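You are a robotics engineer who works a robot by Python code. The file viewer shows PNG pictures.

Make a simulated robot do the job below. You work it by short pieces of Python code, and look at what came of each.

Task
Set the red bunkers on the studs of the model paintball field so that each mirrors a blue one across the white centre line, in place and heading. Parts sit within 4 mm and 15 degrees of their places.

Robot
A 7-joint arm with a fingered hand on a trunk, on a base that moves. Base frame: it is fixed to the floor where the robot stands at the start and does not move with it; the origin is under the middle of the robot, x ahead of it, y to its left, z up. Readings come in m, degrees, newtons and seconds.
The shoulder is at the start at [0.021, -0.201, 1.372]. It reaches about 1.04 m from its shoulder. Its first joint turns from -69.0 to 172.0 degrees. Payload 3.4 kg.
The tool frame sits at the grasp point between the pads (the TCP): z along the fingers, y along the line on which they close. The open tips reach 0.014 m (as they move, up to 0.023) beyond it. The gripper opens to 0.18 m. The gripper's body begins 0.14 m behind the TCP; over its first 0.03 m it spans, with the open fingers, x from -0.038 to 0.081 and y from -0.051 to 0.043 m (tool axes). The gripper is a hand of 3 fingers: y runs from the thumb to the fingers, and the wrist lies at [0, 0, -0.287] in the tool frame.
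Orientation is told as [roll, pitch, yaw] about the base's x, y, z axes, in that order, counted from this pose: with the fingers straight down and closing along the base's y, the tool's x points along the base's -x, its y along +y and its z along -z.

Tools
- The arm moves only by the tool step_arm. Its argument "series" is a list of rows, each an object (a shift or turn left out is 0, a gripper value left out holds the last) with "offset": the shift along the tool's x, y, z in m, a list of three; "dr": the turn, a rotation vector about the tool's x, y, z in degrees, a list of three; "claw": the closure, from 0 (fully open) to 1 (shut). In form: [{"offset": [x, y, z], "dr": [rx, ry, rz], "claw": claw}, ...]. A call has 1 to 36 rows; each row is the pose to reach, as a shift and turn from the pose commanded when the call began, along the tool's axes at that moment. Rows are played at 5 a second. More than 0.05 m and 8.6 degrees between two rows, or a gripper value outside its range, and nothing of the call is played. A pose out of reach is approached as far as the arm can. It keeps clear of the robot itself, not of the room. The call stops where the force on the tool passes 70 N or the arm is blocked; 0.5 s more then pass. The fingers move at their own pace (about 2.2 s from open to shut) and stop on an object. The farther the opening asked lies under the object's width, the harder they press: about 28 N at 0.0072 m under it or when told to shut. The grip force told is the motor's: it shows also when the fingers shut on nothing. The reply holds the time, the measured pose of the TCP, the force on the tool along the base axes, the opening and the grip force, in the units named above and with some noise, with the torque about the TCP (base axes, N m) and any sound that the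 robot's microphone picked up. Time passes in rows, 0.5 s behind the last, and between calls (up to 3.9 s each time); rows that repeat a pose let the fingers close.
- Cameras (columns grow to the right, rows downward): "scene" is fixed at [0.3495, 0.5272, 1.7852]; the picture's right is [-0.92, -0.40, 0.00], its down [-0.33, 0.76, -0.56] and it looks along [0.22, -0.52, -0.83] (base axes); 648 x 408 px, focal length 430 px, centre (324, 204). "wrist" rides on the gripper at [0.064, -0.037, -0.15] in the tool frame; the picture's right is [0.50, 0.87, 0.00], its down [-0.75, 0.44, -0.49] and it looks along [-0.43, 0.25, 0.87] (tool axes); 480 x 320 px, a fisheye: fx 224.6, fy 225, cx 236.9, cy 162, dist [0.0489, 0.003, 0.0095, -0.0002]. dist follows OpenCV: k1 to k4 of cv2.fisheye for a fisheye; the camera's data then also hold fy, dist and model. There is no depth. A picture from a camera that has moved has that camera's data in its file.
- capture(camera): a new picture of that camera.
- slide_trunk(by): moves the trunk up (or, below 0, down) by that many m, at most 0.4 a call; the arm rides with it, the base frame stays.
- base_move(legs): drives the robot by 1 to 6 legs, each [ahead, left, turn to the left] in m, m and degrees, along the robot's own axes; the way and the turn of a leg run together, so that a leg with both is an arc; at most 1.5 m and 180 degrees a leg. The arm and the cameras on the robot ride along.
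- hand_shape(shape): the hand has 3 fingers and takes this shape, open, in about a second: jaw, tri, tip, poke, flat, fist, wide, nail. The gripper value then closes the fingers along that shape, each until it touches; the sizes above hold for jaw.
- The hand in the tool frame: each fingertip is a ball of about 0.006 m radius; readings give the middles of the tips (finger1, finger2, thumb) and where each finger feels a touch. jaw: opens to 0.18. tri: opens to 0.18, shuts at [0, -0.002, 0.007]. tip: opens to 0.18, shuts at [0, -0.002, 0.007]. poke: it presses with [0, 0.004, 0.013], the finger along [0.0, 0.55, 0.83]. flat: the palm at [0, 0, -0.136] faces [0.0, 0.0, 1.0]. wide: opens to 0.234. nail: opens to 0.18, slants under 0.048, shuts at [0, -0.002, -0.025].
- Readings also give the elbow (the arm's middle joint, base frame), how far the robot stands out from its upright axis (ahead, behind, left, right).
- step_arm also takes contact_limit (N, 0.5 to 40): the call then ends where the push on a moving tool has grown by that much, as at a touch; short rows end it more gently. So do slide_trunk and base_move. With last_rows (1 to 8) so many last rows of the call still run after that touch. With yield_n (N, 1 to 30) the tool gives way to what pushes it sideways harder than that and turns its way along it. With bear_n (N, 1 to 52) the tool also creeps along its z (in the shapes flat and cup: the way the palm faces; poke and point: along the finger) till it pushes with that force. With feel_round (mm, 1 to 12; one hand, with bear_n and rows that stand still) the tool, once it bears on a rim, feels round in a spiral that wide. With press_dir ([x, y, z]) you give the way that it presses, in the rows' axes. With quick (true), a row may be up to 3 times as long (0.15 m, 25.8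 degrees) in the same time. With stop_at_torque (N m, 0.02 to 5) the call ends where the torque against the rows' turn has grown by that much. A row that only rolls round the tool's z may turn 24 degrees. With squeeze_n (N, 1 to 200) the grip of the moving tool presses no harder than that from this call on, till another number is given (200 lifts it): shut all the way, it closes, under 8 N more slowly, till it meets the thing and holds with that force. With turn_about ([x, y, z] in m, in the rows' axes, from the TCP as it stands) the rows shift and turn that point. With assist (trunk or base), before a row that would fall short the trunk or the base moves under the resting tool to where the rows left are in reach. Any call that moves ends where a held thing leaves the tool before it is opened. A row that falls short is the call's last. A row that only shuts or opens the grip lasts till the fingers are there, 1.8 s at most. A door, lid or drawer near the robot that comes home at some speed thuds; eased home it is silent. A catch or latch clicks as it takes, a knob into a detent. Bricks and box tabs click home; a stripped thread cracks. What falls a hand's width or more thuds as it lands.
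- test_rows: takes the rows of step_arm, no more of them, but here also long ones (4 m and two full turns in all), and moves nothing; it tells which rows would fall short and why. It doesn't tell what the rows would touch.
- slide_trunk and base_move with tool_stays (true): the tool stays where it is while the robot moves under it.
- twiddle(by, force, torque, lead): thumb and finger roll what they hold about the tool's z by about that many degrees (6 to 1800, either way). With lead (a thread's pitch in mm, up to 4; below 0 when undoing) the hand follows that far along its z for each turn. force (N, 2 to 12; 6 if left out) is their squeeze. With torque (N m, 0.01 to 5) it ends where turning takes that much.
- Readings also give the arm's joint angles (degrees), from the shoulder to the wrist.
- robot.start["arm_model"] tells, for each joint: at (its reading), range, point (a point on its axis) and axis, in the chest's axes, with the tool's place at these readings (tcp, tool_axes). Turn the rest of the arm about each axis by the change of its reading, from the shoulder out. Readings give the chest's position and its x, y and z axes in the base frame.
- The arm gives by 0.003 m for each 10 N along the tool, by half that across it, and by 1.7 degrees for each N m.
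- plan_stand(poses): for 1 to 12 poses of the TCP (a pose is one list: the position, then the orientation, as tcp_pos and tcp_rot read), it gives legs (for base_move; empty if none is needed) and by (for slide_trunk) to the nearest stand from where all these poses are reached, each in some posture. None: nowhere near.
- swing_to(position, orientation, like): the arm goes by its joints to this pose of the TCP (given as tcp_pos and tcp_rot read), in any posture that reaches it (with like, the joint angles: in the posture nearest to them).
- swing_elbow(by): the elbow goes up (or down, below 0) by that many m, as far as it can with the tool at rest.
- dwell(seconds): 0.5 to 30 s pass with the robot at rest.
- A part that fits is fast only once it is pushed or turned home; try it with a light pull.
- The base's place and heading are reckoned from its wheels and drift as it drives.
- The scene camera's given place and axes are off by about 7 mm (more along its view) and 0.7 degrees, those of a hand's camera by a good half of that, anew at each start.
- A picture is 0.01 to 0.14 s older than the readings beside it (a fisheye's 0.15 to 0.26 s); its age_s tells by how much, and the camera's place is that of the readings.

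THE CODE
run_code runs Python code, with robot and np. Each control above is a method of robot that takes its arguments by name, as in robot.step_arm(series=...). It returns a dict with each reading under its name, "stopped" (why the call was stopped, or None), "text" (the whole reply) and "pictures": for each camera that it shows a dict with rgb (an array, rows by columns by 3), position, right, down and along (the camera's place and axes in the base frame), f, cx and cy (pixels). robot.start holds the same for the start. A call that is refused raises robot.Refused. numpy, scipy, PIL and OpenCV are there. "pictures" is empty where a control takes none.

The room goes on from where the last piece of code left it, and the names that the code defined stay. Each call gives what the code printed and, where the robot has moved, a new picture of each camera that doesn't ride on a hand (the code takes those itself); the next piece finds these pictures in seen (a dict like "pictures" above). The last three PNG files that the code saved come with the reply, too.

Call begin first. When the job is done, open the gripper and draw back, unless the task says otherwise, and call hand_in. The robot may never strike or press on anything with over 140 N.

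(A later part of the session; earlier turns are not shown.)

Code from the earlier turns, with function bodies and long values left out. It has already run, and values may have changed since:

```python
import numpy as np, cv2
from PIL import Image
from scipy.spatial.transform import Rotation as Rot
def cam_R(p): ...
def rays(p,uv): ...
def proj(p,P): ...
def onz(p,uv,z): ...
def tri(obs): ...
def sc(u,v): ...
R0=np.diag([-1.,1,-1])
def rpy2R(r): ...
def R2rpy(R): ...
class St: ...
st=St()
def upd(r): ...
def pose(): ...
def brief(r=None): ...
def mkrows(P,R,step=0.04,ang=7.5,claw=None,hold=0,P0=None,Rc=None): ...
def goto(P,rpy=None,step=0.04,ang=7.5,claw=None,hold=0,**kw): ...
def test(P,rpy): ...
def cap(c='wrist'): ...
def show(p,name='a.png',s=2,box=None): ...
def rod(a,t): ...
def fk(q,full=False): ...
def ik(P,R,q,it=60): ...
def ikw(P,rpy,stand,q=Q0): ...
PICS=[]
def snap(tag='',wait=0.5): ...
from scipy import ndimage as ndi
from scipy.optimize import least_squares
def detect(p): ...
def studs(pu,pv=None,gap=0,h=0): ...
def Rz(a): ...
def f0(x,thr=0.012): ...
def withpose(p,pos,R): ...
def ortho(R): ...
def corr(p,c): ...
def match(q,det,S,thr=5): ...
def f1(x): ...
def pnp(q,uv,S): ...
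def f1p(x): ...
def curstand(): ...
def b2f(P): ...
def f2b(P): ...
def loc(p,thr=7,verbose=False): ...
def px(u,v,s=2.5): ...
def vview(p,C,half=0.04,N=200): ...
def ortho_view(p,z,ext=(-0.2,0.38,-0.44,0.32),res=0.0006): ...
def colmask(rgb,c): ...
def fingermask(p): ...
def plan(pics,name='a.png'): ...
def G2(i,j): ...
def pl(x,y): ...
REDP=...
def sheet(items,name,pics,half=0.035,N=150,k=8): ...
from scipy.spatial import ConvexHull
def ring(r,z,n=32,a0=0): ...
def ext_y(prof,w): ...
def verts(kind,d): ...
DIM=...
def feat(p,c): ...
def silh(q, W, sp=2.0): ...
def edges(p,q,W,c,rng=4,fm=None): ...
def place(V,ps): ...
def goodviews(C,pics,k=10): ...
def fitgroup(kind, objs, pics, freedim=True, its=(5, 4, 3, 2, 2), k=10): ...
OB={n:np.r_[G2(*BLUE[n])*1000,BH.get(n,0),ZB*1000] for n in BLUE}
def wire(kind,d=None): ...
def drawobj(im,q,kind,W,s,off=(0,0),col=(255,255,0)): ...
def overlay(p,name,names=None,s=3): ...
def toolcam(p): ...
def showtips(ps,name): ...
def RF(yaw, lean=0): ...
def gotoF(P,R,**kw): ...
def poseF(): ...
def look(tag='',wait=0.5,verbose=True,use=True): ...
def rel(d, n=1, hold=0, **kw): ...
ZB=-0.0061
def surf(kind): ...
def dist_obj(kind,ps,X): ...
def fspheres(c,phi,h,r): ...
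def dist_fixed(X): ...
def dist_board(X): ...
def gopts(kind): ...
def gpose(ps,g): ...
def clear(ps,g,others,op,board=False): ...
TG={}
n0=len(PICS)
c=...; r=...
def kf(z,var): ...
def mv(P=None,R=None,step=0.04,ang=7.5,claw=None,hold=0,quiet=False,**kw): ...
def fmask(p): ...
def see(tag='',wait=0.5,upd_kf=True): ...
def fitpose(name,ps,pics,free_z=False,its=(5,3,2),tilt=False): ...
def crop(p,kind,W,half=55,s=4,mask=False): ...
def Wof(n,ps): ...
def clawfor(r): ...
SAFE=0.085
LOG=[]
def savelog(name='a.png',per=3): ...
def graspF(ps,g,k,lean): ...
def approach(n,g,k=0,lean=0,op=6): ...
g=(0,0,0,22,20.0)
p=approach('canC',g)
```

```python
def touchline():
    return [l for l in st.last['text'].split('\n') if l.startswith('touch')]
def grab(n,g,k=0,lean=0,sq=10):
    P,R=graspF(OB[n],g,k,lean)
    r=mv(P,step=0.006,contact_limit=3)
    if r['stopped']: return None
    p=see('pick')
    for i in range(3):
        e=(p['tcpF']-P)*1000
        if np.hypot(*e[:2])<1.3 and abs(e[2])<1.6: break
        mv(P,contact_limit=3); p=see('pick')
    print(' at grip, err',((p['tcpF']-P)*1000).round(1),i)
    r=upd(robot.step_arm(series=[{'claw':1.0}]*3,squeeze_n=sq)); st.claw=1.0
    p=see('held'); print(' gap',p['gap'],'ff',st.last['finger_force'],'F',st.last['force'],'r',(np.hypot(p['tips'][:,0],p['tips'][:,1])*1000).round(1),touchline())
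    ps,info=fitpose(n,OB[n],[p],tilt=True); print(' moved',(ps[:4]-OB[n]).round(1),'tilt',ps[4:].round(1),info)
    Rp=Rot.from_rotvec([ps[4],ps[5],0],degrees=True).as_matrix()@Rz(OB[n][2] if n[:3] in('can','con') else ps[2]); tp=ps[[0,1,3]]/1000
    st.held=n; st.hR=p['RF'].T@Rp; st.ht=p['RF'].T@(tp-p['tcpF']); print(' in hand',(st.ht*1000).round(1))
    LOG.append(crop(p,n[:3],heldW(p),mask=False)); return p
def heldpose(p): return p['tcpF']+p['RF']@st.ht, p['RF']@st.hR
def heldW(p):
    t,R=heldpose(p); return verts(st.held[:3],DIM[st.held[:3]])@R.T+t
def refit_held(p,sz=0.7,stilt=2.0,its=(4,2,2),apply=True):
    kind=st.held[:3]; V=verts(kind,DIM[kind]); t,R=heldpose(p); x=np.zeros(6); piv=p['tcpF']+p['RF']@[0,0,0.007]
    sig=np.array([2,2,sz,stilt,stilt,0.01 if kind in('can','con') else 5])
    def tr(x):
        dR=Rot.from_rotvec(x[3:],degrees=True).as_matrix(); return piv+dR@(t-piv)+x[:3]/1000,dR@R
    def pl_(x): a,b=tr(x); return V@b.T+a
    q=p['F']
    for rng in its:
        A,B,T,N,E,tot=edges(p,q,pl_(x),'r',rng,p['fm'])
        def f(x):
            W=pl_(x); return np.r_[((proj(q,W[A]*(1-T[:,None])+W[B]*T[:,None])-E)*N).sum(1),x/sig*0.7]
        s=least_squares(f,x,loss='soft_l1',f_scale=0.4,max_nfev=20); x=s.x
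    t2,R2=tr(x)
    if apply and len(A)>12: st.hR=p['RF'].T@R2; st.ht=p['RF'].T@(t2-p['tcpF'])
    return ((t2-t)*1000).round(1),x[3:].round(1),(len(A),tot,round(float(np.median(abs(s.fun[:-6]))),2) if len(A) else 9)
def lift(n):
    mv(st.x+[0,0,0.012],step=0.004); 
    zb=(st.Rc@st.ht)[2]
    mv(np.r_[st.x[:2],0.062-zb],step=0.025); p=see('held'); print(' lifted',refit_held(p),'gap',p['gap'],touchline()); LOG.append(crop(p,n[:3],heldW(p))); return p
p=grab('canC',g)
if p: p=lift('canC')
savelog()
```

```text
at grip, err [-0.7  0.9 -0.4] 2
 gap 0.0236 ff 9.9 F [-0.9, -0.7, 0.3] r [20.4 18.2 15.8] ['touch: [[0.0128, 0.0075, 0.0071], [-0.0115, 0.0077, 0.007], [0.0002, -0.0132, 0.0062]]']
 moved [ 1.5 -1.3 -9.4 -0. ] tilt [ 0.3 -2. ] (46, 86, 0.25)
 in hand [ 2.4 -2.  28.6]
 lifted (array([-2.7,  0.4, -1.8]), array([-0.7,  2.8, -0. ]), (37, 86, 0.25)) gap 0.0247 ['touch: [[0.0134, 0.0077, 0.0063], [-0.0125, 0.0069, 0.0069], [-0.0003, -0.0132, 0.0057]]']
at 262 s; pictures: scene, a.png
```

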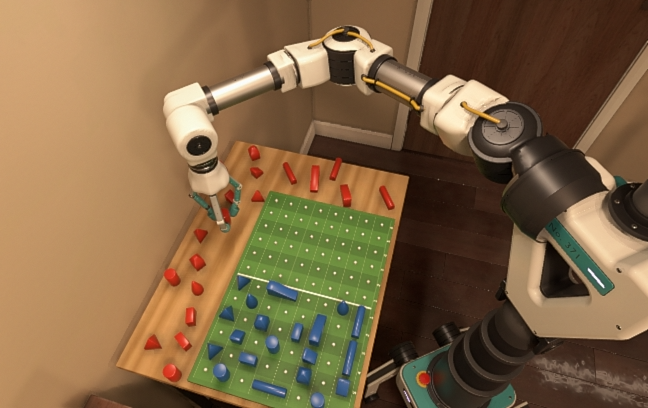

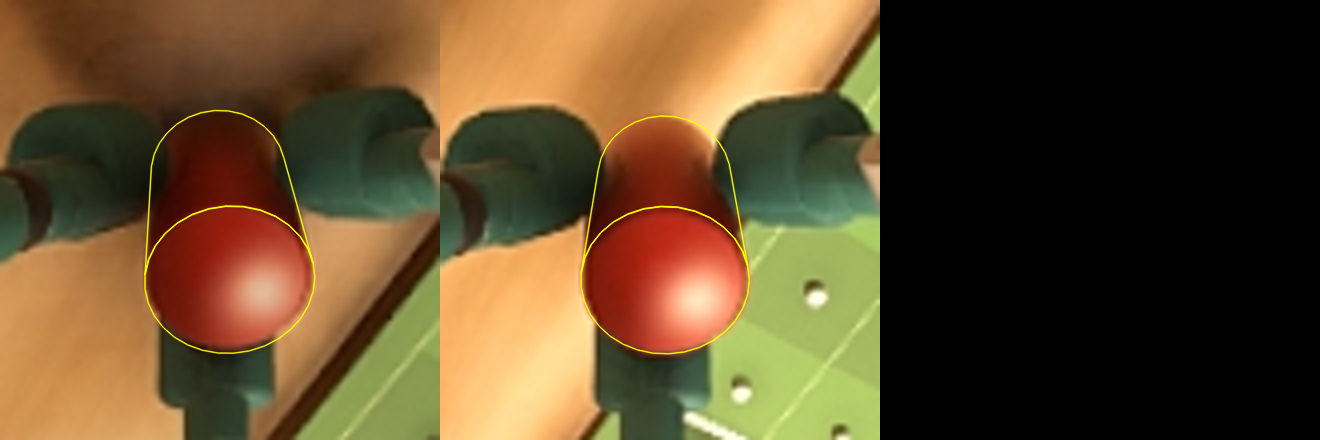

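```python
SYM={'can':0,'con':0,'tem':90,'dor':120,'brk':180,'snk':180,'cak':360,'wng':360}
def toolfor(t,head,z,level=True):
    # tool pose putting held part's base centre at target xy, height z, heading head
    Rp=Rz(head); R=Rp@st.hR.T
    return np.r_[TG[t][:2]/1000,z]-R@st.ht,R
def yawof(R): return np.degrees(np.arctan2((R@R0)[1,0],(R@R0)[0,0]))
def report(p,t,head):
    a,R=heldpose(p); tl=np.degrees([R[0,2],R[1,2]])
    hd=(np.degrees(np.arctan2(R[1,0],R[0,0]))-head+180)%360-180
    return np.r_[a[:2]*1000-TG[t][:2],a[2]*1000].round(1),round(hd,1),tl.round(1)
def carry(t,head,z=0.012):
    P,R=toolfor(t,head,0.062); mv(P,R,step=0.035,ang=7); p=see('held'); print(' over',refit_held(p),report(p,t,head))
    P,R=toolfor(t,head,z); mv(P,R,step=0.015,contact_limit=5); p=see('held'); print(' hover',refit_held(p),report(p,t,head)); LOG.append(crop(p,t[:3],heldW(p)))
    return p
t='can2t'; head=0
print(st.last['fingertips'],(st.ht*1000).round(1))
p=carry(t,head)
P,R=toolfor(t,head,0.004); mv(P); p=see('held'); print(' low',refit_held(p),report(p,t,head)); print(st.last['fingertips'],touchline(),(st.ht*1000).round(1))
P,R=toolfor(t,head,-0.010); r=mv(P,step=0.002,contact_limit=4); print(r['text']); p=see('held',upd_kf=False); print(' down',refit_held(p),report(p,t,head),st.last['force']); LOG.append(crop(p,t[:3],heldW(p)))
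savelog()
```

```text
[[0.0166, 0.0095, 0.0073], [-0.0157, 0.0093, 0.0072], [0.0004, -0.0158, 0.0063]] [ 2.   0.7 30.4]
 over (array([-2.3,  4.2, -0.4]), array([ 7.1,  3.6, -0. ]), (27, 80, 0.18)) (array([-1.8,  5. , 62. ]), np.float64(0.1), array([ 3.6, -7.1]))
 hover (array([ 3.1, -1.6,  0.3]), array([-3.8, -5.5, -0. ]), (47, 84, 0.29)) (array([ 4.2, -1.6, 11.6]), np.float64(0.3), array([-5.6,  3.7]))
 low (array([-0.3,  0.2,  0.1]), array([-0.2,  1. , -0. ]), (46, 84, 0.3)) (array([ 2.3, -2.5,  3.5]), np.float64(0.4), array([-4.6,  3.9]))
[[0.0158, 0.0111, 0.0071], [-0.0149, 0.0089, 0.0062], [-0.0005, -0.0173, 0.0059]] ['touch: [[0.0121, 0.0081, 0.0071], [-0.011, 0.0065, 0.0071], [0.0001, -0.0129, 0.0064]]'] [-0.7  0.3 30.7]
  STOP: stopped in row 5: the force on the tool changed by as much as was asked; the commanded pose now lies on the ro F [-1.1, 0.8, 0.5]
time: 269.8
tcp_pos: [0.7059, -0.0517, 0.8496]
tcp_rot: [-4.6, 6.8, 97.5]
force: [-1.1, 0.8, 0.5]
moment: [-0.01, 0.01, -0.03]
finger_gap: 0.0257
finger_force: 9.8
shape: jaw
fingertips: [[0.0155, 0.0087, 0.0058], [-0.0142, 0.0076, 0.0064], [0.0001, -0.017, 0.0068]]
touch: [[0.0126, 0.0074, 0.0057], [-0.0106, 0.0073, 0.006], [0.0005, -0.013, 0.0058]]
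joint angles: [53.8, 98.7, -76.5, 108.8, -101.5, 68.2, 52.8]
elbow: [0.526, -0.3026, 1.2941]
joints allow a turn about the tool's z of: [120.0, -220.0]
trunk travel left (down, up): [-0.377, 0.166]
robot x, y, heading: [0.0987, 0.0989, 45.8]
stands out: [0.384, 0.285, 0.261, 0.657]
chest position: [0.1116, 0.1002, 1.2701]
chest axes: [[0.6981, 0.7156, -0.0245], [-0.7157, 0.6984, 0.0061], [0.0215, 0.0133, 0.9997]]
stopped in row 5: the force on the tool changed by as much as was asked; the commanded pose now lies on the row's line, as far along as the tool got
 down (array([-0.5, -0.6, -0.3]), array([ 0.7,  0.6, -0. ]), (44, 83, 0.22)) (array([ 3.3, -2.2,  1.5]), np.float64(0.1), array([-4. ,  3.3])) [-0.5, 0.4, 0.1]
at 270 s; pictures: scene, a.png
```

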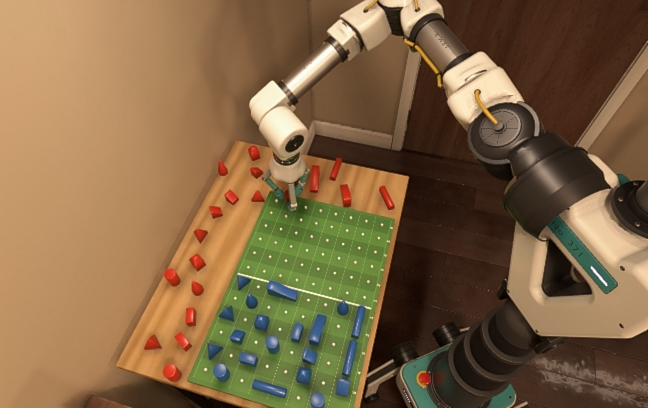

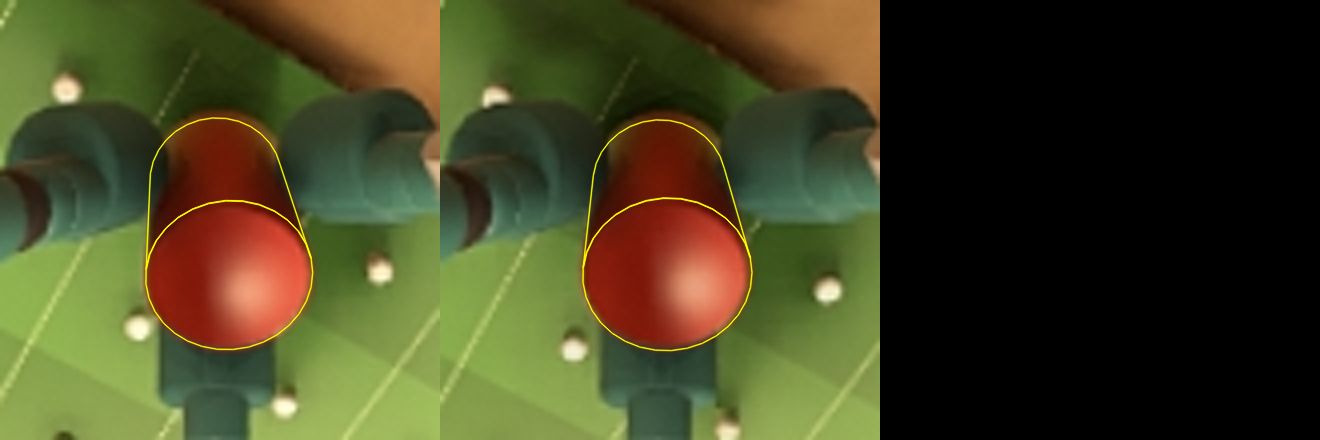

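```python
mv(st.x+[0,0,0.012],step=0.006)
mv(np.r_[TG[t][:2]/1000,0.042],RF(90))
H=[]
for k in range(3):
    p=see('held',1.0); H.append(p); print(p['tips'].round(4).tolist(),touchline())
st.hR=RF(90).T@Rz(0); st.ht=np.array([0.001,0,0.029])
Image.fromarray(np.hstack([cv2.resize(p['rgb'][105:205,190:290],None,fx=5,fy=5,interpolation=cv2.INTER_CUBIC) for p in H[:2]]+[crop(p,'can',heldW(p),50,5)])).save('a.png')
```

```text
[[0.0155, 0.0087, 0.0058], [-0.0142, 0.0076, 0.0064], [0.0001, -0.017, 0.0068]] ['touch: [[0.0131, 0.0074, 0.0057], [-0.0111, 0.0071, 0.0069], [0.0004, -0.0129, 0.007]]']
[[0.0155, 0.0087, 0.0058], [-0.0142, 0.0076, 0.0064], [0.0001, -0.017, 0.0068]] ['touch: [[0.0136, 0.0071, 0.0058], [-0.0106, 0.0067, 0.0074], [0.0003, -0.0124, 0.0066]]']
[[0.0155, 0.0087, 0.0058], [-0.0142, 0.0076, 0.0064], [0.0001, -0.017, 0.0068]] ['touch: [[0.0121, 0.0078, 0.006], [-0.0118, 0.0066, 0.0073], [0.0001, -0.0131, 0.0069]]']
at 275 s; pictures: scene, a.png
```

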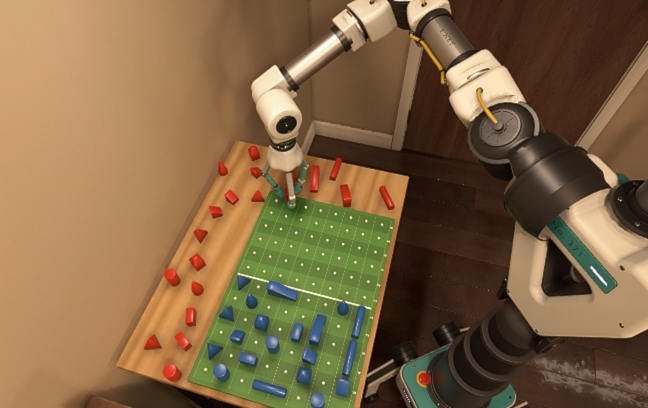

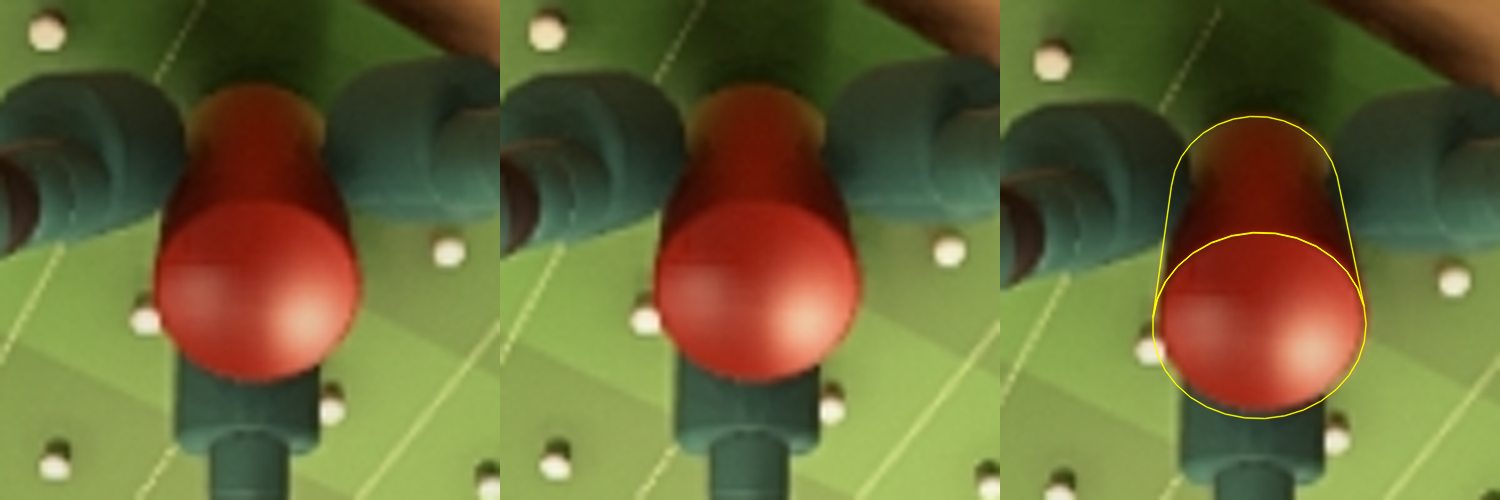

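```python
def fsph(p):
    X=[];Rr=[]
    for t in p['tips']:
        rr=np.hypot(t[0],t[1])*1000; e=t[:2]/np.hypot(t[0],t[1]); kn=66+(rr-22)*0.25 if rr<60 else 70
        pts=[(rr,0,7),(rr+6,1.5,11),(rr+12,12,12.5),(rr+14,20,7.5),(rr+(kn-rr)*0.425,36,8),(kn,83,9.5),(40,140,10)]
        for a,b in zip(pts[:-1],pts[1:]):
            for s in np.linspace(0,1,9):
                c=np.array(a)*(1-s)+np.array(b)*s; X.append(np.r_[e*c[0],7-c[1]]/1000); Rr.append(c[2]/1000)
    return np.array(X)@p['RF'].T+p['tcpF'],np.array(Rr)
def edges2(p,W,rng=3,sp=1.5,others=None):
    q=p['F']; o=q['position']; h=ConvexHull(W); eq=h.equations; vis=(eq[:,:3]@o+eq[:,3])>0; uv=proj(q,W)
    A=[];B=[];T=[];N=[];S=[]; cen=uv.mean(0)
    for i,sx in enumerate(h.simplices):
        if not vis[i]: continue
        for k,nb in enumerate(h.neighbors[i]):
            sil=not vis[nb]
            if not sil:
                if nb<i or eq[i,:3]@eq[nb,:3]>0.55: continue
                # both faces must be seen at a fair angle
                dv=o-W[sx].mean(0); dv/=np.linalg.norm(dv)
                if min(eq[i,:3]@dv,eq[nb,:3]@dv)<0.2: continue
            a,b=np.delete(sx,k); L=np.linalg.norm(uv[b]-uv[a])
            if L<0.5: continue
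            e=(uv[b]-uv[a])/L; nn=np.array([e[1],-e[0]])
            if nn@((uv[a]+uv[b])/2-cen)<0: nn=-nn
            n=max(1,int(round(L/sp)))
            for j in range(n):
                t=(j+.5)/n
                if L>8 and min(t,1-t)*L<1.5: continue
                A.append(a);B.append(b);T.append(t);N.append(nn);S.append(sil)
    A,B,T,N,S=map(np.array,(A,B,T,N,S)); P=W[A]*(1-T[:,None])+W[B]*T[:,None]; uv=proj(q,P)
    if 'fs' not in p: p['fs']=fsph(p) if p['gap']<0.1 else None
    if p['fs'] is not None:
        X,Rr=p['fs']; D=P-o; L=np.linalg.norm(D,axis=1); D/=L[:,None]; tt=np.clip(D@(X-o).T,0,L[:,None]); dd=np.linalg.norm(o+tt[...,None]*D[:,None]-X[None],axis=2)
        ok=(dd>Rr[None]+0.001).all(1)
    else:
        ok=~fingermask(p)[np.clip(uv[:,1].astype(int),0,319),np.clip(uv[:,0].astype(int),0,479)]
    s=np.arange(-rng-3,rng+3.01,0.25); X=(uv[:,None]+s[None,:,None]*N[:,None]).astype(np.float32)
    if 'f32' not in p: p['f32']=p['rgb'].astype(np.float32)
    C=cv2.remap(p['f32'],X[...,0],X[...,1],cv2.INTER_LINEAR,borderMode=cv2.BORDER_REPLICATE)
    g3=ndi.gaussian_filter1d(C,2.5,axis=1,order=1)*4; g=np.linalg.norm(g3,axis=2)
    red=(C[...,0]-C[...,1])/(C[...,0]+C[...,1]+20)
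    ins=np.roll(red,8,1); out=np.roll(red,-8,1)
    valid=np.where(S[:,None],(ins-out>0.07)&(out<0.33),(ins>0.1)&(out>0.1)); valid[:,:12]=False; valid[:,-12:]=False
    pk=(g>=np.roll(g,1,1))&(g>np.roll(g,-1,1))
    sc_=g*valid*pk*np.exp(-s**2/(2*rng**2)); k=sc_.argmax(1); ii=np.arange(len(k)); tot=ok.sum(); ok&=sc_[ii,k]>6
    k=np.clip(k,1,len(s)-2); den=g[ii,k-1]-2*g[ii,k]+g[ii,k+1]; off=s[k]+0.125*(g[ii,k-1]-g[ii,k+1])/np.where(abs(den)<1e-9,-1e-9,den)
    E=uv+off[:,None]*N; ok&=(E[:,0]>3)&(E[:,0]<476)&(E[:,1]>3)&(E[:,1]<316)&(np.hypot(E[:,0]-237,E[:,1]-162)<260)
    w=np.clip(g[ii,k]/25,0.3,1)*np.where(S,1,0.7)
    return A[ok],B[ok],T[ok],N[ok]*w[ok,None],E[ok],tot
def res_(q,W,e):
    A,B,T,N,E,_=e
    return ((proj(q,W[A]*(1-T[:,None])+W[B]*T[:,None])-E)*N).sum(1) if len(A) else np.zeros(0)
def fitpose(name,ps,pics,free_z=False,its=(4,2.5,1.5,1.5),tilt=False):
    kind=name[:3]; V=verts(kind,DIM[kind]); x=np.r_[ps,0,0].astype(float); x0=x.copy()
    sig=np.array([5,5,0.01 if kind in('can','con') else 10,5 if free_z else 0.01,5 if tilt else .01,5 if tilt else .01])
    def pl_(x): return V@(Rot.from_rotvec([x[4],x[5],0],degrees=True).as_matrix()@Rz(x[2])).T+x[[0,1,3]]/1000
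    for rng in its:
        W=pl_(x); obs=[(p['F'],edges2(p,W,rng)) for p in pics]
        def f(x):
            W=pl_(x); return np.r_[np.concatenate([res_(q,W,e) for q,e in obs]),(x-x0)/sig*0.7]
        s=least_squares(f,x,loss='soft_l1',f_scale=0.4,max_nfev=20,x_scale=np.minimum(sig,1)); x=s.x
    n=len(s.fun)-6; tot=int(sum(o[1][5] for o in obs))
    return (x if tilt else x[:4]),(n,tot,round(float(np.median(abs(s.fun[:-6]))),2) if n else 9)
def fitdims(kind,names,pics,k=8,its=(2,1.5,1.5)):
    d=np.array(DIM[kind],float);d0=d.copy();nd=len(d);O={n:OB[n].copy() for n in names}
    for rng in its:
        obs=[]
        for oi,n in enumerate(names):
            W=place(verts(kind,d),O[n])
            for p in goodviews(W.mean(0),pics,k): obs.append((oi,p['F'],edges2(p,W,rng)))
        x0=np.r_[d,np.concatenate([O[n][:3] for n in names])]
        def f(x):
            V=verts(kind,x[:nd]); Ws=[place(V,np.r_[x[nd+3*i:nd+3*i+3],O[n][3]]) for i,n in enumerate(names)]
            return np.r_[np.concatenate([res_(q,Ws[oi],e) for oi,q,e in obs]),(x[:nd]-d0)*0.3,(x[nd:]-x0[nd:])*0.1]
        s=least_squares(f,x0,loss='soft_l1',f_scale=0.4,max_nfev=12); d=s.x[:nd]
        for i,n in enumerate(names): O[n][:3]=s.x[nd+3*i:nd+3*i+3]
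    print(kind,d0.round(1),'->',d.round(1),'mad %.2f'%np.median(abs(s.fun)),len(s.fun),[(O[n]-OB[n])[:2].round(1).tolist() for n in names]); return d,O
OLD=[p for p in PICS if 'F' in p and p['tag'] in('cal','blue','red','touch')]
OB['canC'][:2]=[222.2,-91.4]
for kind in DIM:
    d,O=fitdims(kind,[n for n in REDP if n[:3]==kind],OLD); DIM[kind]=list(d); OB.update(O)
def refit_held(p,sz=0.4,stilt=0.3,its=(3,2,1.5),apply=True):
    kind=st.held[:3]; V=verts(kind,DIM[kind]); x=np.zeros(6); piv=p['tcpF']+p['RF']@[0,0,0.007]
    t,R=heldpose(p)
    sig=np.array([3,3,sz,stilt,stilt,0.01 if kind in('can','con') else 6])
    def tr(x):
        dR=Rot.from_rotvec(x[3:],degrees=True).as_matrix(); return piv+dR@(t-piv)+x[:3]/1000,dR@R
    def pl_(x): a,b=tr(x); return V@b.T+a
    for rng in its:
        e=edges2(p,pl_(x),rng)
        s=least_squares(lambda x:np.r_[res_(p['F'],pl_(x),e),x/sig*1.0],x,loss='soft_l1',f_scale=0.4,max_nfev=20,x_scale=np.minimum(sig,1)); x=s.x
    t2,R2=tr(x); n=len(e[0]); p['E']=e[4]
    if apply and n>12: st.hR=p['RF'].T@R2; st.ht=p['RF'].T@(t2-p['tcpF'])
    return ((t2-t)*1000).round(1),x[3:].round(1),(n,int(e[5]),round(float(np.median(abs(s.fun[:-6]))),2) if n else 9),(p['RF'].T@(t2-p['tcpF'])*1000).round(1)
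HH=[p for p in PICS if p['tag']=='held']
for p in HH:
    st.hR=RF(90).T@Rz(0); st.ht=np.array([0.001,0,0.0286])
    print(refit_held(p,3,4,apply=False)); print('     ',refit_held(p,0.01,0.01)); LOG.append(crop(p,'can',heldW(p)))
savelog()
```

```text
can [14.  44.7] -> [13.9 43.4] mad 0.22 1625 [[0.2, -0.5], [0.3, 0.5], [0.1, 0.1]]
con [13.6  9.8  3.6 49.6] -> [13.9  7.3  3.2 49.5] mad 0.19 882 [[0.1, 0.0], [0.5, -0.1]]
tem [25.8 29.6  9.9 44.6] -> [26.4 27.5  9.3 43.6] mad 0.24 860 [[0.4, 0.0], [0.6, -0.8]]
dor [20.9 10.5  4.1 36.9] -> [21.4  9.6  2.3 38. ] mad 0.23 1491 [[0.6, 0.1], [0.4, 0.0], [0.1, 0.0]]
brk [35.2 17.4 26.5] -> [35.2 17.7 25.4] mad 0.20 1074 [[0.3, 0.2], [0.2, 0.1]]
cak [27.5 23.3 10.7 27.9  6. ] -> [27.7 23.4  9.2 27.4  5.9] mad 0.18 1498 [[0.0, -0.0], [0.1, 0.1], [0.0, -0.2]]
wng [69.2 21.8 10.9 35.8 15.2] -> [69.3 21.8 10.5 35.6 15.1] mad 0.18 2201 [[-0.2, 0.2], [0.1, 0.2]]
snk [71.1 17.7 10.8 19. ] -> [71.2 18.   9.6 19. ] mad 0.18 2479 [[-0.1, -0.0], [0.1, -0.1], [-0.0, -0.0]]
(array([ 1.8, -1.3, -0.8]), array([-0.4, -2. , -0. ]), (101, 103, 0.11), array([ 2.3, -1.8, 29.4]))
      (array([ 0.8, -1.5, -0. ]), array([-0., -0., -0.]), (102, 105, 0.27), array([ 2.5, -0.8, 28.6]))
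(array([ 0.2, -0.6, -1.2]), array([-0.9, -1.1, -0. ]), (100, 100, 0.11), array([ 1.6, -0.2, 29.8]))
      (array([-0.1, -0.6, -0. ]), array([-0., -0., -0.]), (102, 102, 0.34), array([ 1.6,  0.1, 28.6]))
(array([ 0.8, -1.8, -1.6]), array([-0.9, -1.3, -0. ]), (103, 103, 0.11), array([ 2.8, -0.8, 30.2]))
      (array([ 0.6, -2.1, -0. ]), array([-0., -0., -0.]), (104, 104, 0.28), array([ 3.1, -0.6, 28.6]))
(array([ 0.8, -1.1, -0.5]), array([-1.2, -2. , -0. ]), (106, 106, 0.08), array([ 2. , -0.8, 29.3]))
      (array([-0.2, -0.7,  0. ]), array([-0., -0.,  0.]), (103, 106, 0.25), array([ 1.7,  0.2, 28.7]))
(array([ 0.9, -0.8, -0.4]), array([-1.2, -1.3,  0. ]), (104, 106, 0.1), array([ 1.8, -0.9, 29.2]))
      (array([ 0.3, -0.4,  0. ]), array([-0., -0.,  0.]), (105, 107, 0.29), array([ 1.4, -0.3, 28.7]))
(array([-0.2, -1.7, -2. ]), array([-1.1,  0.1, -0. ]), (93, 97, 0.11), array([ 2.4,  0.4, 30.8]))
      (array([ 0.3, -1.8, -0. ]), array([-0.,  0., -0.]), (95, 99, 0.26), array([ 2.7, -0.3, 28.8]))
(array([-0.4, -0.7, -1.6]), array([-1.3, -0. , -0. ]), (98, 99, 0.11), array([ 1.7,  0.4, 30.2]))
      (array([-0.1, -0.8, -0. ]), array([-0., -0., -0.]), (98, 98, 0.21), array([ 1.8,  0.1, 28.6]))
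(array([-0.3, -0.6, -1.7]), array([-1.3, -0.1, -0. ]), (97, 98, 0.12), array([ 1.6,  0.3, 30.3]))
      (array([ 0. , -0.8, -0. ]), array([-0., -0., -0.]), (98, 98, 0.24), array([ 1.8, -0. , 28.6]))
(array([-0.4, -0.5, -1.6]), array([-1.3, -0.1, -0. ]), (98, 98, 0.1), array([ 1.5,  0.4, 30.2]))
      (array([-0.1, -0.6, -0. ]), array([-0., -0., -0.]), (98, 99, 0.22), array([ 1.6,  0.1, 28.6]))
at 275 s; pictures: a.png
```

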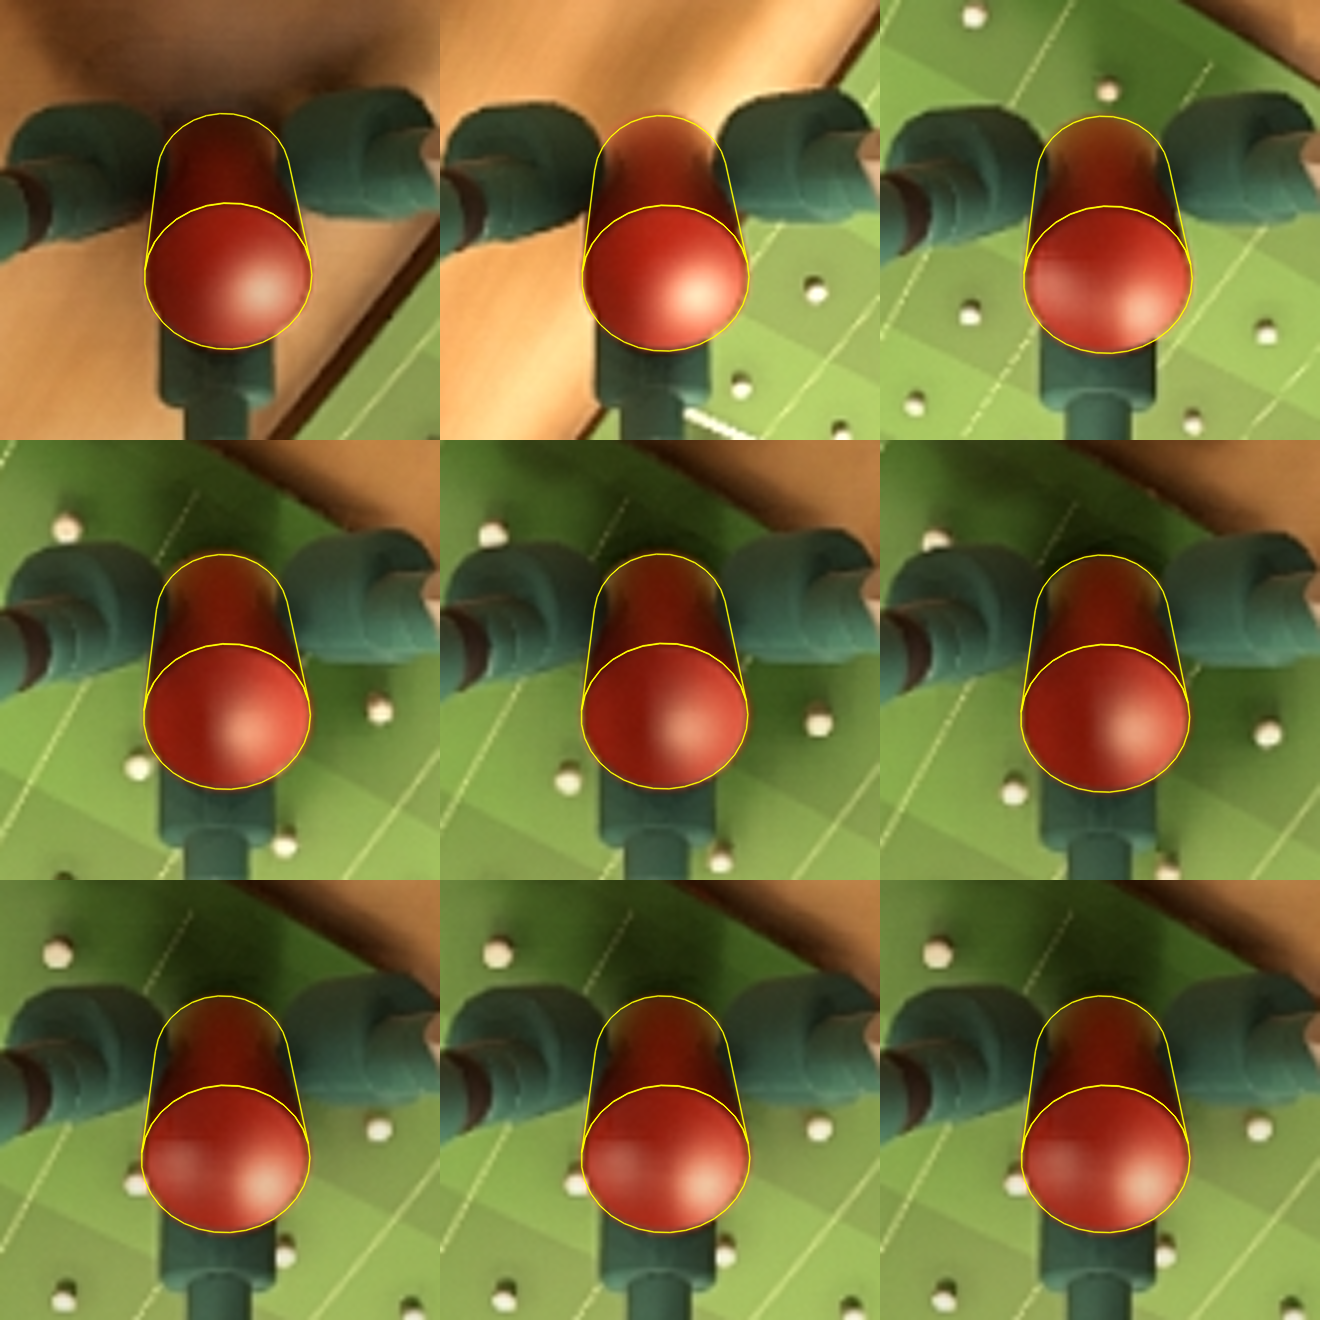

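```python
st.Rpick=RF(90)
def headof(R): return np.degrees(np.arctan2(R[1,0],R[0,0]))
def toolfor(t,head,z):
    R=Rz(head-headof(st.Rpick@st.hR))@st.Rpick
    return np.r_[TG[t][:2]/1000,z]-R@st.ht,R
def report(p,t,head):
    a,R=heldpose(p); hd=(headof(R)-head+180)%360-180
    return np.r_[a[:2]*1000-TG[t][:2],a[2]*1000].round(1),round(float(hd),1)
P,R=toolfor(t,head,0.005); mv(P); p=see('held'); print(' low',refit_held(p),report(p,t,head))
P,R=toolfor(t,head,0.004); mv(P); p=see('held'); print(' low',refit_held(p),report(p,t,head))
P,R=toolfor(t,head,-0.010); r=mv(P,step=0.002,contact_limit=4); print(r['text']); p=see('held',upd_kf=False); print(' down',refit_held(p),report(p,t,head),st.last['force']); LOG.append(crop(p,t[:3],heldW(p)))
savelog()
```

```text
low (array([-1.1,  0.5, -0. ]), array([-0.5,  0. ,  0. ]), (100, 100, 0.14), array([ 1.1,  1.1, 28.6])) (array([0.9, 0.8, 3.4]), -0.3)
 low (array([ 0.8, -0.9, -0.1]), array([-0.2,  0.1, -0. ]), (98, 100, 0.13), array([ 2.1,  0.3, 28.7])) (array([ 1.4, -0. ,  2.9]), -0.2)
  STOP: stopped in row 7: the force on the tool changed by as much as was asked; the commanded pose now lies on the ro F [-0.2, -0.6, 2.3]
time: 279.7
tcp_pos: [0.7053, -0.0496, 0.8398]
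tcp_rot: [-0.3, -0.3, 97.2]
force: [-0.2, -0.6, 2.3]
moment: [0.0, -0.02, 0.0]
finger_gap: 0.0245
finger_force: 10.3
shape: jaw
fingertips: [[0.0164, 0.0099, 0.007], [-0.0141, 0.0089, 0.0068], [0.0001, -0.017, 0.0068]]
touch: [[0.0129, 0.0091, 0.0069], [-0.0116, 0.0076, 0.007], [0.0, -0.013, 0.0068]]
joint angles: [52.6, 100.2, -78.8, 103.5, -90.3, 61.9, 42.6]
elbow: [0.5209, -0.3068, 1.2997]
joints allow a turn about the tool's z of: [130.0, -210.0]
trunk travel left (down, up): [-0.377, 0.166]
robot x, y, heading: [0.0987, 0.0989, 45.8]
stands out: [0.376, 0.286, 0.261, 0.67]
chest position: [0.1113, 0.1, 1.2702]
chest axes: [[0.6981, 0.7156, -0.0242], [-0.7157, 0.6984, 0.0061], [0.0212, 0.013, 0.9997]]
stopped in row 7: the force on the tool changed by as much as was asked; the commanded pose now lies on the row's line, as far along as the tool got
 down (array([-1.5,  0.9,  0.2]), array([-0.2, -0.1,  0. ]), (103, 103, 0.16), array([ 1.2,  1.9, 28.4])) (array([ 0.2,  0.8, -6.7]), -0.1) [-0.8, 0.0, 1.8]
at 280 s; pictures: scene, a.png
```

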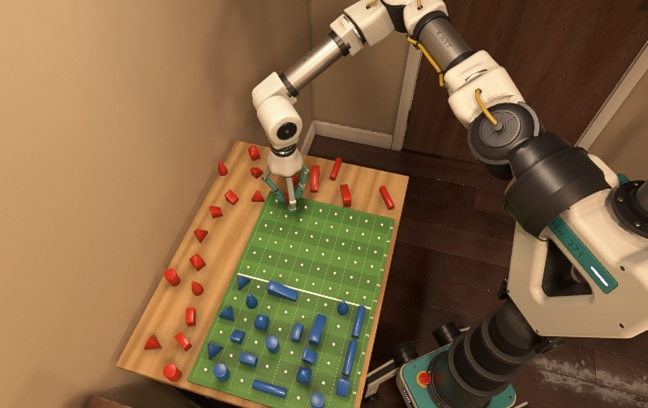

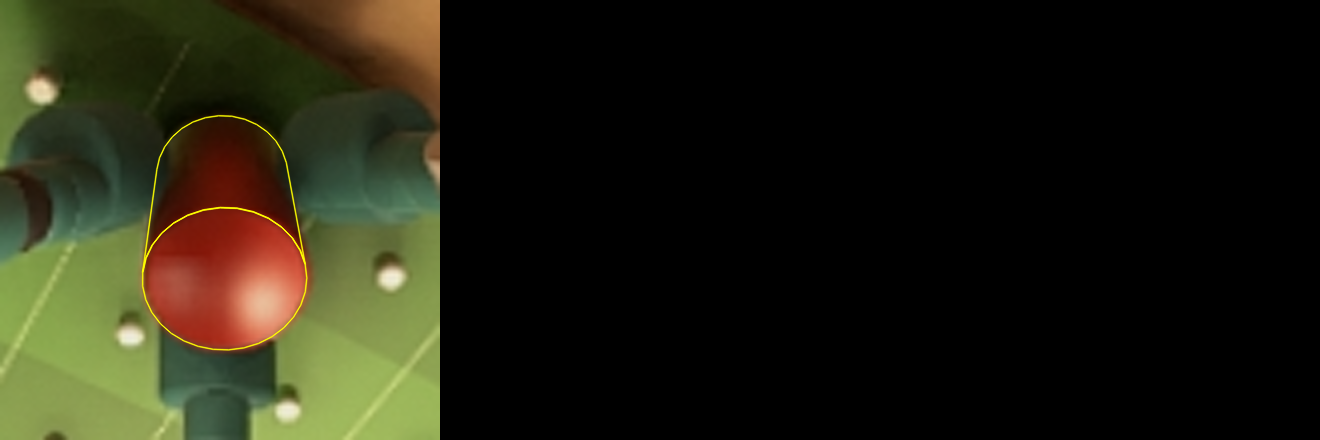

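```python
r=mv(hold=6,bear_n=7); print(r['text']); p=see('held',upd_kf=False); print(' pressed',refit_held(p),report(p,t,head),st.last['force'])
x0=st.x.copy(); x0[2]=toolfor(t,head,-0.0045)[0][2]
mv(x0); p=see('held',upd_kf=False); print(' up',refit_held(p),report(p,t,head),st.last['force'])
for d in [(0.005,0,0),(-0.005,0,0),(0,0.005,0),(0,-0.005,0)]:
    r=mv(x0+d,step=0.001,contact_limit=2); p=see('held',upd_kf=False); print(d,refit_held(p),report(p,t,head),st.last['force'])
mv(x0,step=0.001)
```

```text
time: 281.9
tcp_pos: [0.7057, -0.0498, 0.8393]
tcp_rot: [-0.3, -0.3, 97.2]
force: [-1.4, -0.5, 6.0]
mean force: [-0.54, -0.51, 5.01]
moment: [0.01, 0.02, -0.04]
finger_gap: 0.0247
finger_force: 10.2
shape: jaw
fingertips: [[0.0164, 0.0099, 0.007], [-0.015, 0.0095, 0.0074], [0.0001, -0.0157, 0.0061]]
touch: [[0.013, 0.0084, 0.0069], [-0.0108, 0.007, 0.007], [-0.0001, -0.0126, 0.0057]]
joint angles: [52.5, 100.2, -78.9, 103.3, -90.3, 61.7, 42.5]
elbow: [0.5209, -0.3068, 1.2997]
joints allow a turn about the tool's z of: [130.0, -210.0]
trunk travel left (down, up): [-0.377, 0.166]
robot x, y, heading: [0.0987, 0.0989, 45.8]
stands out: [0.376, 0.286, 0.261, 0.67]
chest position: [0.1109, 0.1004, 1.2707]
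chest axes: [[0.6981, 0.7156, -0.0239], [-0.7157, 0.6984, 0.0057], [0.0208, 0.0132, 0.9997]]
 pressed (array([-0.1, -0.1,  0.4]), array([-0.1, -0.1,  0. ]), (100, 101, 0.16), array([ 1.3,  2. , 28. ])) (array([ 0.3,  0.9, -7. ]), -0.1) [-1.0, -0.9, 5.9]
 up (array([ 0.2, -0.2,  0.1]), array([-0.1, -0. ,  0. ]), (101, 102, 0.14), array([ 1.5,  1.8, 27.9])) (array([ 0.4,  0.8, -6.8]), -0.1) [-1.0, 0.0, 4.8]
  STOP: stopped in row 4: the force on the tool changed by as much as was asked; the commanded pose now lies on the ro F [-1.7, 0.0, 2.0]
(0.005, 0, 0) (array([-0. , -1.7, -0.1]), array([-0., -0.,  0.]), (101, 101, 0.09), array([ 3.2,  1.8, 28. ])) (array([ 0.6, -0.1, -5.7]), -0.1) [-1.6, -0.7, 2.9]
  STOP: stopped in row 6: the force on the tool changed by as much as was asked; the commanded pose now lies on the ro F [0.5, -0.3, 1.9]
(-0.005, 0, 0) (array([ 2.4,  1.3, -0.2]), array([-0., -0.,  0.]), (104, 104, 0.09), array([ 1.9, -0.6, 28.3])) (array([-0.4,  0.1, -5.5]), -0.1) [-0.6, -0.6, 2.3]
  STOP: stopped in row 5: the force on the tool changed by as much as was asked; the commanded pose now lies on the ro F [0.0, -1.6, 2.3]
(0, 0.005, 0) (array([-0.2, -1.1, -0.4]), array([-0.1, -0. , -0. ]), (104, 105, 0.11), array([ 2.9, -0.4, 28.7])) (array([-0.3,  0.5, -5.3]), -0.2) [0.6, -2.4, 2.8]
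  STOP: stopped in row 5: the force on the tool changed by as much as was asked; the commanded pose now lies on the ro F [-0.1, 1.1, 1.5]
(0, -0.005, 0) (array([-0.1,  0.2, -0. ]), array([-0., -0.,  0.]), (104, 105, 0.11), array([ 2.7, -0.2, 28.7])) (array([-0.4, -0.5, -5.9]), -0.1) [0.9, 0.2, 1.4]
at 292 s; pictures: scene
```

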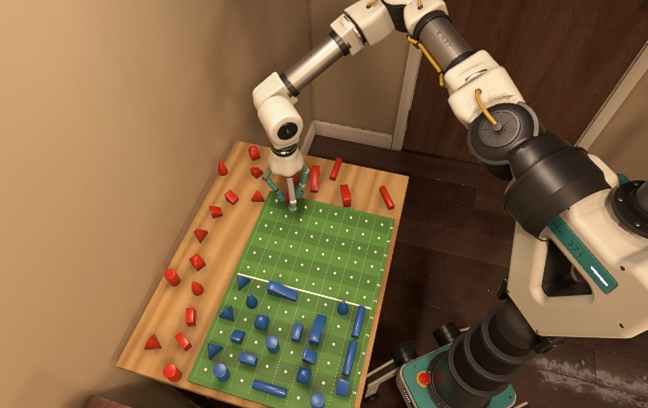

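```python
for k in range(3):
    r=mv(st.x+[0,0,0.002],step=0.001,contact_limit=6); p=see('held'); print(' pull',refit_held(p),report(p,t,head),st.last['text'].split('mean force: ')[1].split('\n')[0])
    if report(p,t,head)[0][2]>-3.5: break
P,R=toolfor(t,head,-0.010); r=mv(P,step=0.002,contact_limit=4); p=see('held',upd_kf=False); print(' down',refit_held(p),report(p,t,head),st.last['force'])
```

```text
pull (array([ 1. ,  1. , -0.2]), array([-0.1, -0.1,  0. ]), (105, 105, 0.1), array([ 1.8, -1.3, 28.9])) (array([-0.1, -0.6, -5. ]), -0.2) [0.15, 0.52, -0.22]
 pull (array([-1.7, -1.6, -1. ]), array([-0. , -0.1,  0. ]), (103, 105, 0.11), array([ 3.4,  0.4, 29.9])) (array([ 0.8, -0.7, -2.9]), -0.2) [-0.06, 0.5, -0.43]
  STOP: stopped in row 4: the force on the tool changed by as much as was asked; the commanded pose now lies on the ro F [-0.3, 0.0, 0.6]
 down (array([-2. ,  1.4,  0.1]), array([-0., -0.,  0.]), (102, 104, 0.14), array([ 2. ,  2.4, 29.8])) (array([ 0.2,  0.3, -6.4]), -0.2) [-0.3, 0.0, 0.4]
at 296 s; pictures: scene
```

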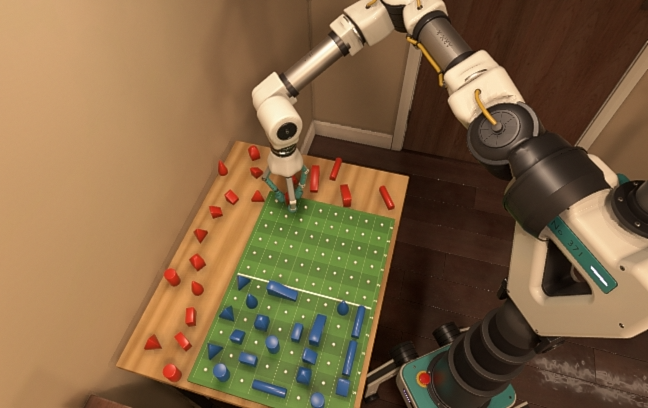

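```python
DONE={}
def release(t,head,r_open):
    n=st.held; mv(claw=clawfor(r_open),hold=2); p0=see('rel',0.5,False); st.held=None
    top=ZB+verts(n[:3],DIM[n[:3]])[:,2].max()
    mv(st.x+[0,0,0.015],step=0.005); mv(np.r_[st.x[:2],max(top+0.022,st.x[2]+0.01)],step=0.015); p1=see('after')
    mv(np.r_[st.x[:2],SAFE]); p2=see('after')
    ps,info=fitpose(n,np.r_[TG[t][:2],head,ZB*1000],[p0,p1,p2]); ps2,info2=fitpose(n,ps,[p0,p1,p2],free_z=True,tilt=True,its=(2,1.5))
    OB[n]=ps; DONE[t]=n
    print(' PLACED',n,t,'off',(ps[:2]-TG[t][:2]).round(1),'head %.1f'%(ps[2]-head),info,'| free: dz %.1f'%(ps2[3]-ZB*1000),'tilt',ps2[4:].round(1),info2)
    LOG.append(crop(p1,n[:3],Wof(n,ps))); return p2
p=release(t,head,25)
mv(st.x+[-0.09,0.06,0],RF(30)); p3=see('after'); mv(st.x+[0.09,0.09,0],RF(200)); p4=see('after')
print(fitpose('canC',OB['canC'],[p,p3,p4],free_z=True,tilt=True))
for q in(p3,p4): LOG.append(crop(q,'can',Wof('canC',OB['canC'])))
savelog()
```

```text
PLACED canC can2t off [0.3 0.7] head 0.0 (315, 317, 0.23) | free: dz -0.3 tilt [-0.9  0. ] (316, 320, 0.17)
(array([ 105.2666, -230.2165,    0.    ,   -4.5096,   -0.2559,    0.1927]), (263, 264, 0.21))
at 311 s; pictures: scene, a.png
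```

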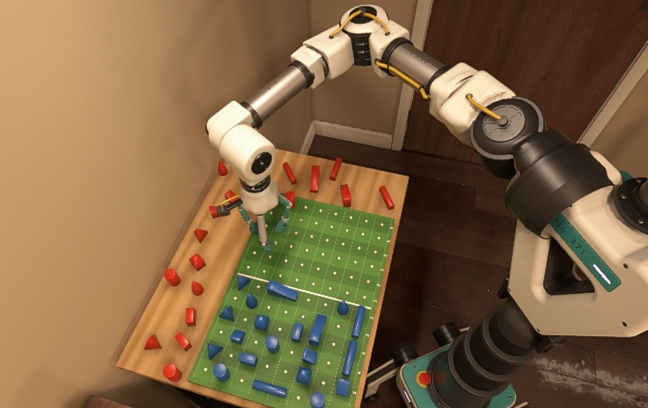

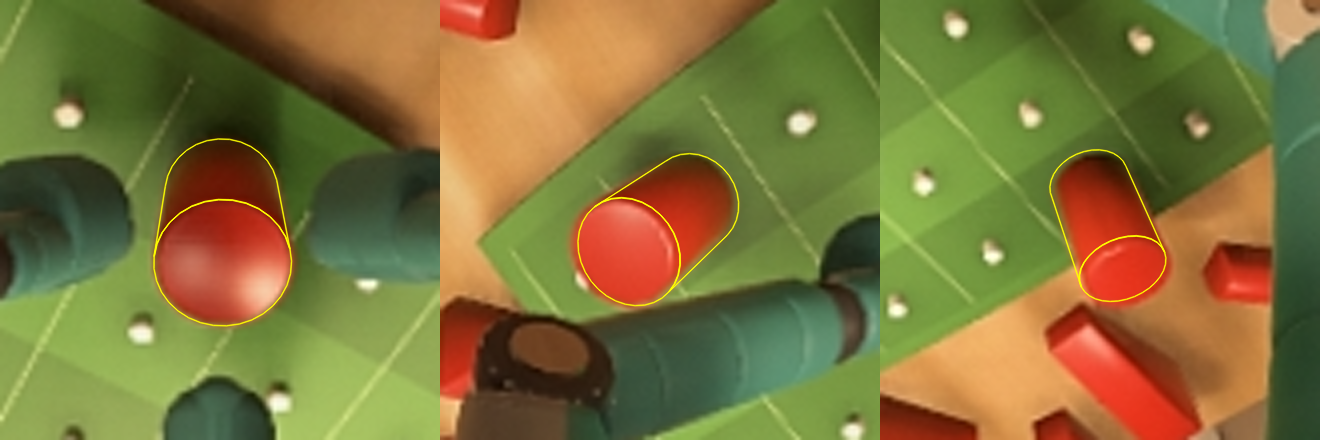

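```python
import inspect
src_blue=True
_e2=edges2
def swap(p):
    if 'sw' not in p:
        q={k:v for k,v in p.items() if k not in('f32','sw')}; q['rgb']=p['rgb'][...,::-1].copy(); p['sw']=q
    return p['sw']
def fitz(n,ps,pics,k=10,**kw):
    W=Wof(n,ps); vs=goodviews(W.mean(0),pics,k)
    if n[3].isdigit(): vs=[swap(p) for p in vs]
    return fitpose(n,ps,vs,free_z=True,its=(3,2,1.5),**kw)
for n in OB:
    if n=='canC': continue
    ps,info=fitz(n,OB[n],OLD); print(n,(ps-OB[n]).round(1),info)
```

```text
can1 [ 0.3 -0.5  0.   1.7] (459, 584, 0.21)
can2 [ 0.2 -0.3 -0.   1.8] (633, 767, 0.22)
can3 [0.1 0.  0.  1.8] (623, 775, 0.2)
snk1 [ 0.2 -0.5  0.1  1.3] (812, 889, 0.18)
snk2 [ 1.  -0.1 -0.5  2.1] (686, 786, 0.29)
snk3 [ 1.1  0.3 -0.2  2. ] (593, 745, 0.24)
cak1 [ 0.7 -0.3  0.2  1.8] (402, 563, 0.22)
cak2 [ 0.3 -0.1  0.5  1.8] (461, 600, 0.2)
cak3 [ 0.3 -0.3  0.3  1.6] (572, 663, 0.19)
tem1 [ 0.2 -0.2  0.2  1.9] (639, 801, 0.19)
tem2 [-0.  -0.1  0.3  1.7] (699, 864, 0.23)
brk1 [ 0.3 -0.3  0.1  1.6] (496, 728, 0.2)
brk2 [ 0.4 -0.3  0.1  1.9] (545, 696, 0.24)
dor1 [-0.  -0.4 -0.3  1.5] (563, 710, 0.2)
dor2 [ 0.5 -0.2 -0.   1.8] (604, 763, 0.18)
dor3 [ 0.2 -0.4 -0.2  1.1] (540, 703, 0.22)
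wng1 [ 0.5 -0.4  0.1  1.6] (850, 1177, 0.14)
wng2 [ 0.5 -0.3  0.4  1.5] (903, 1295, 0.25)
con1 [ 0.1 -0.2 -0.   1.4] (554, 664, 0.22)
con2 [ 0.1 -0.  -0.   1.6] (585, 657, 0.17)
canA [ 0.1  0.2 -0.  -0.4] (587, 673, 0.21)
canB [ 0.5  0.4 -0.  -0.9] (665, 702, 0.19)
snkA [-0.3 -0.   0.  -0.7] (1057, 1192, 0.31)
snkB [ 0.   0.1 -0.  -0.2] (1044, 1140, 0.15)
snkC [ 0.   0.  -0.1 -0.5] (948, 1053, 0.19)
cakA [ 0.1  0.  -0.3 -0.4] (622, 629, 0.18)
cakB [ 0.1  0.1  0.1 -0.4] (620, 652, 0.22)
cakC [ 0.1 -0.  -0.1 -0.5] (619, 679, 0.18)
temA [ 0.1  0.1  0.  -0.6] (713, 806, 0.22)
temB [ 0.3 -0.4  0.  -0.8] (280, 305, 0.27)
brkA [ 0.1  0.2 -0.1 -0.6] (668, 701, 0.19)
brkB [ 0.1  0.  -0.1 -0.4] (632, 676, 0.18)
dorA [ 0.2  0.2  0.  -0.8] (533, 552, 0.24)
dorB [ 0.2  0.3  0.3 -0.8] (576, 583, 0.22)
dorC [ 0.1  0.1  0.2 -0.4] (711, 771, 0.19)
wngA [-0.1 -0.1  0.  -0.3] (1273, 1471, 0.2)
wngB [ 0.1  0.1  0.1 -0.2] (1279, 1461, 0.17)
conA [ 0.   0.  -0.  -0.5] (544, 598, 0.17)
conB [ 0.2  0.  -0.  -0.3] (475, 510, 0.19)
at 311 s; pictures: none, as the robot has not moved
```

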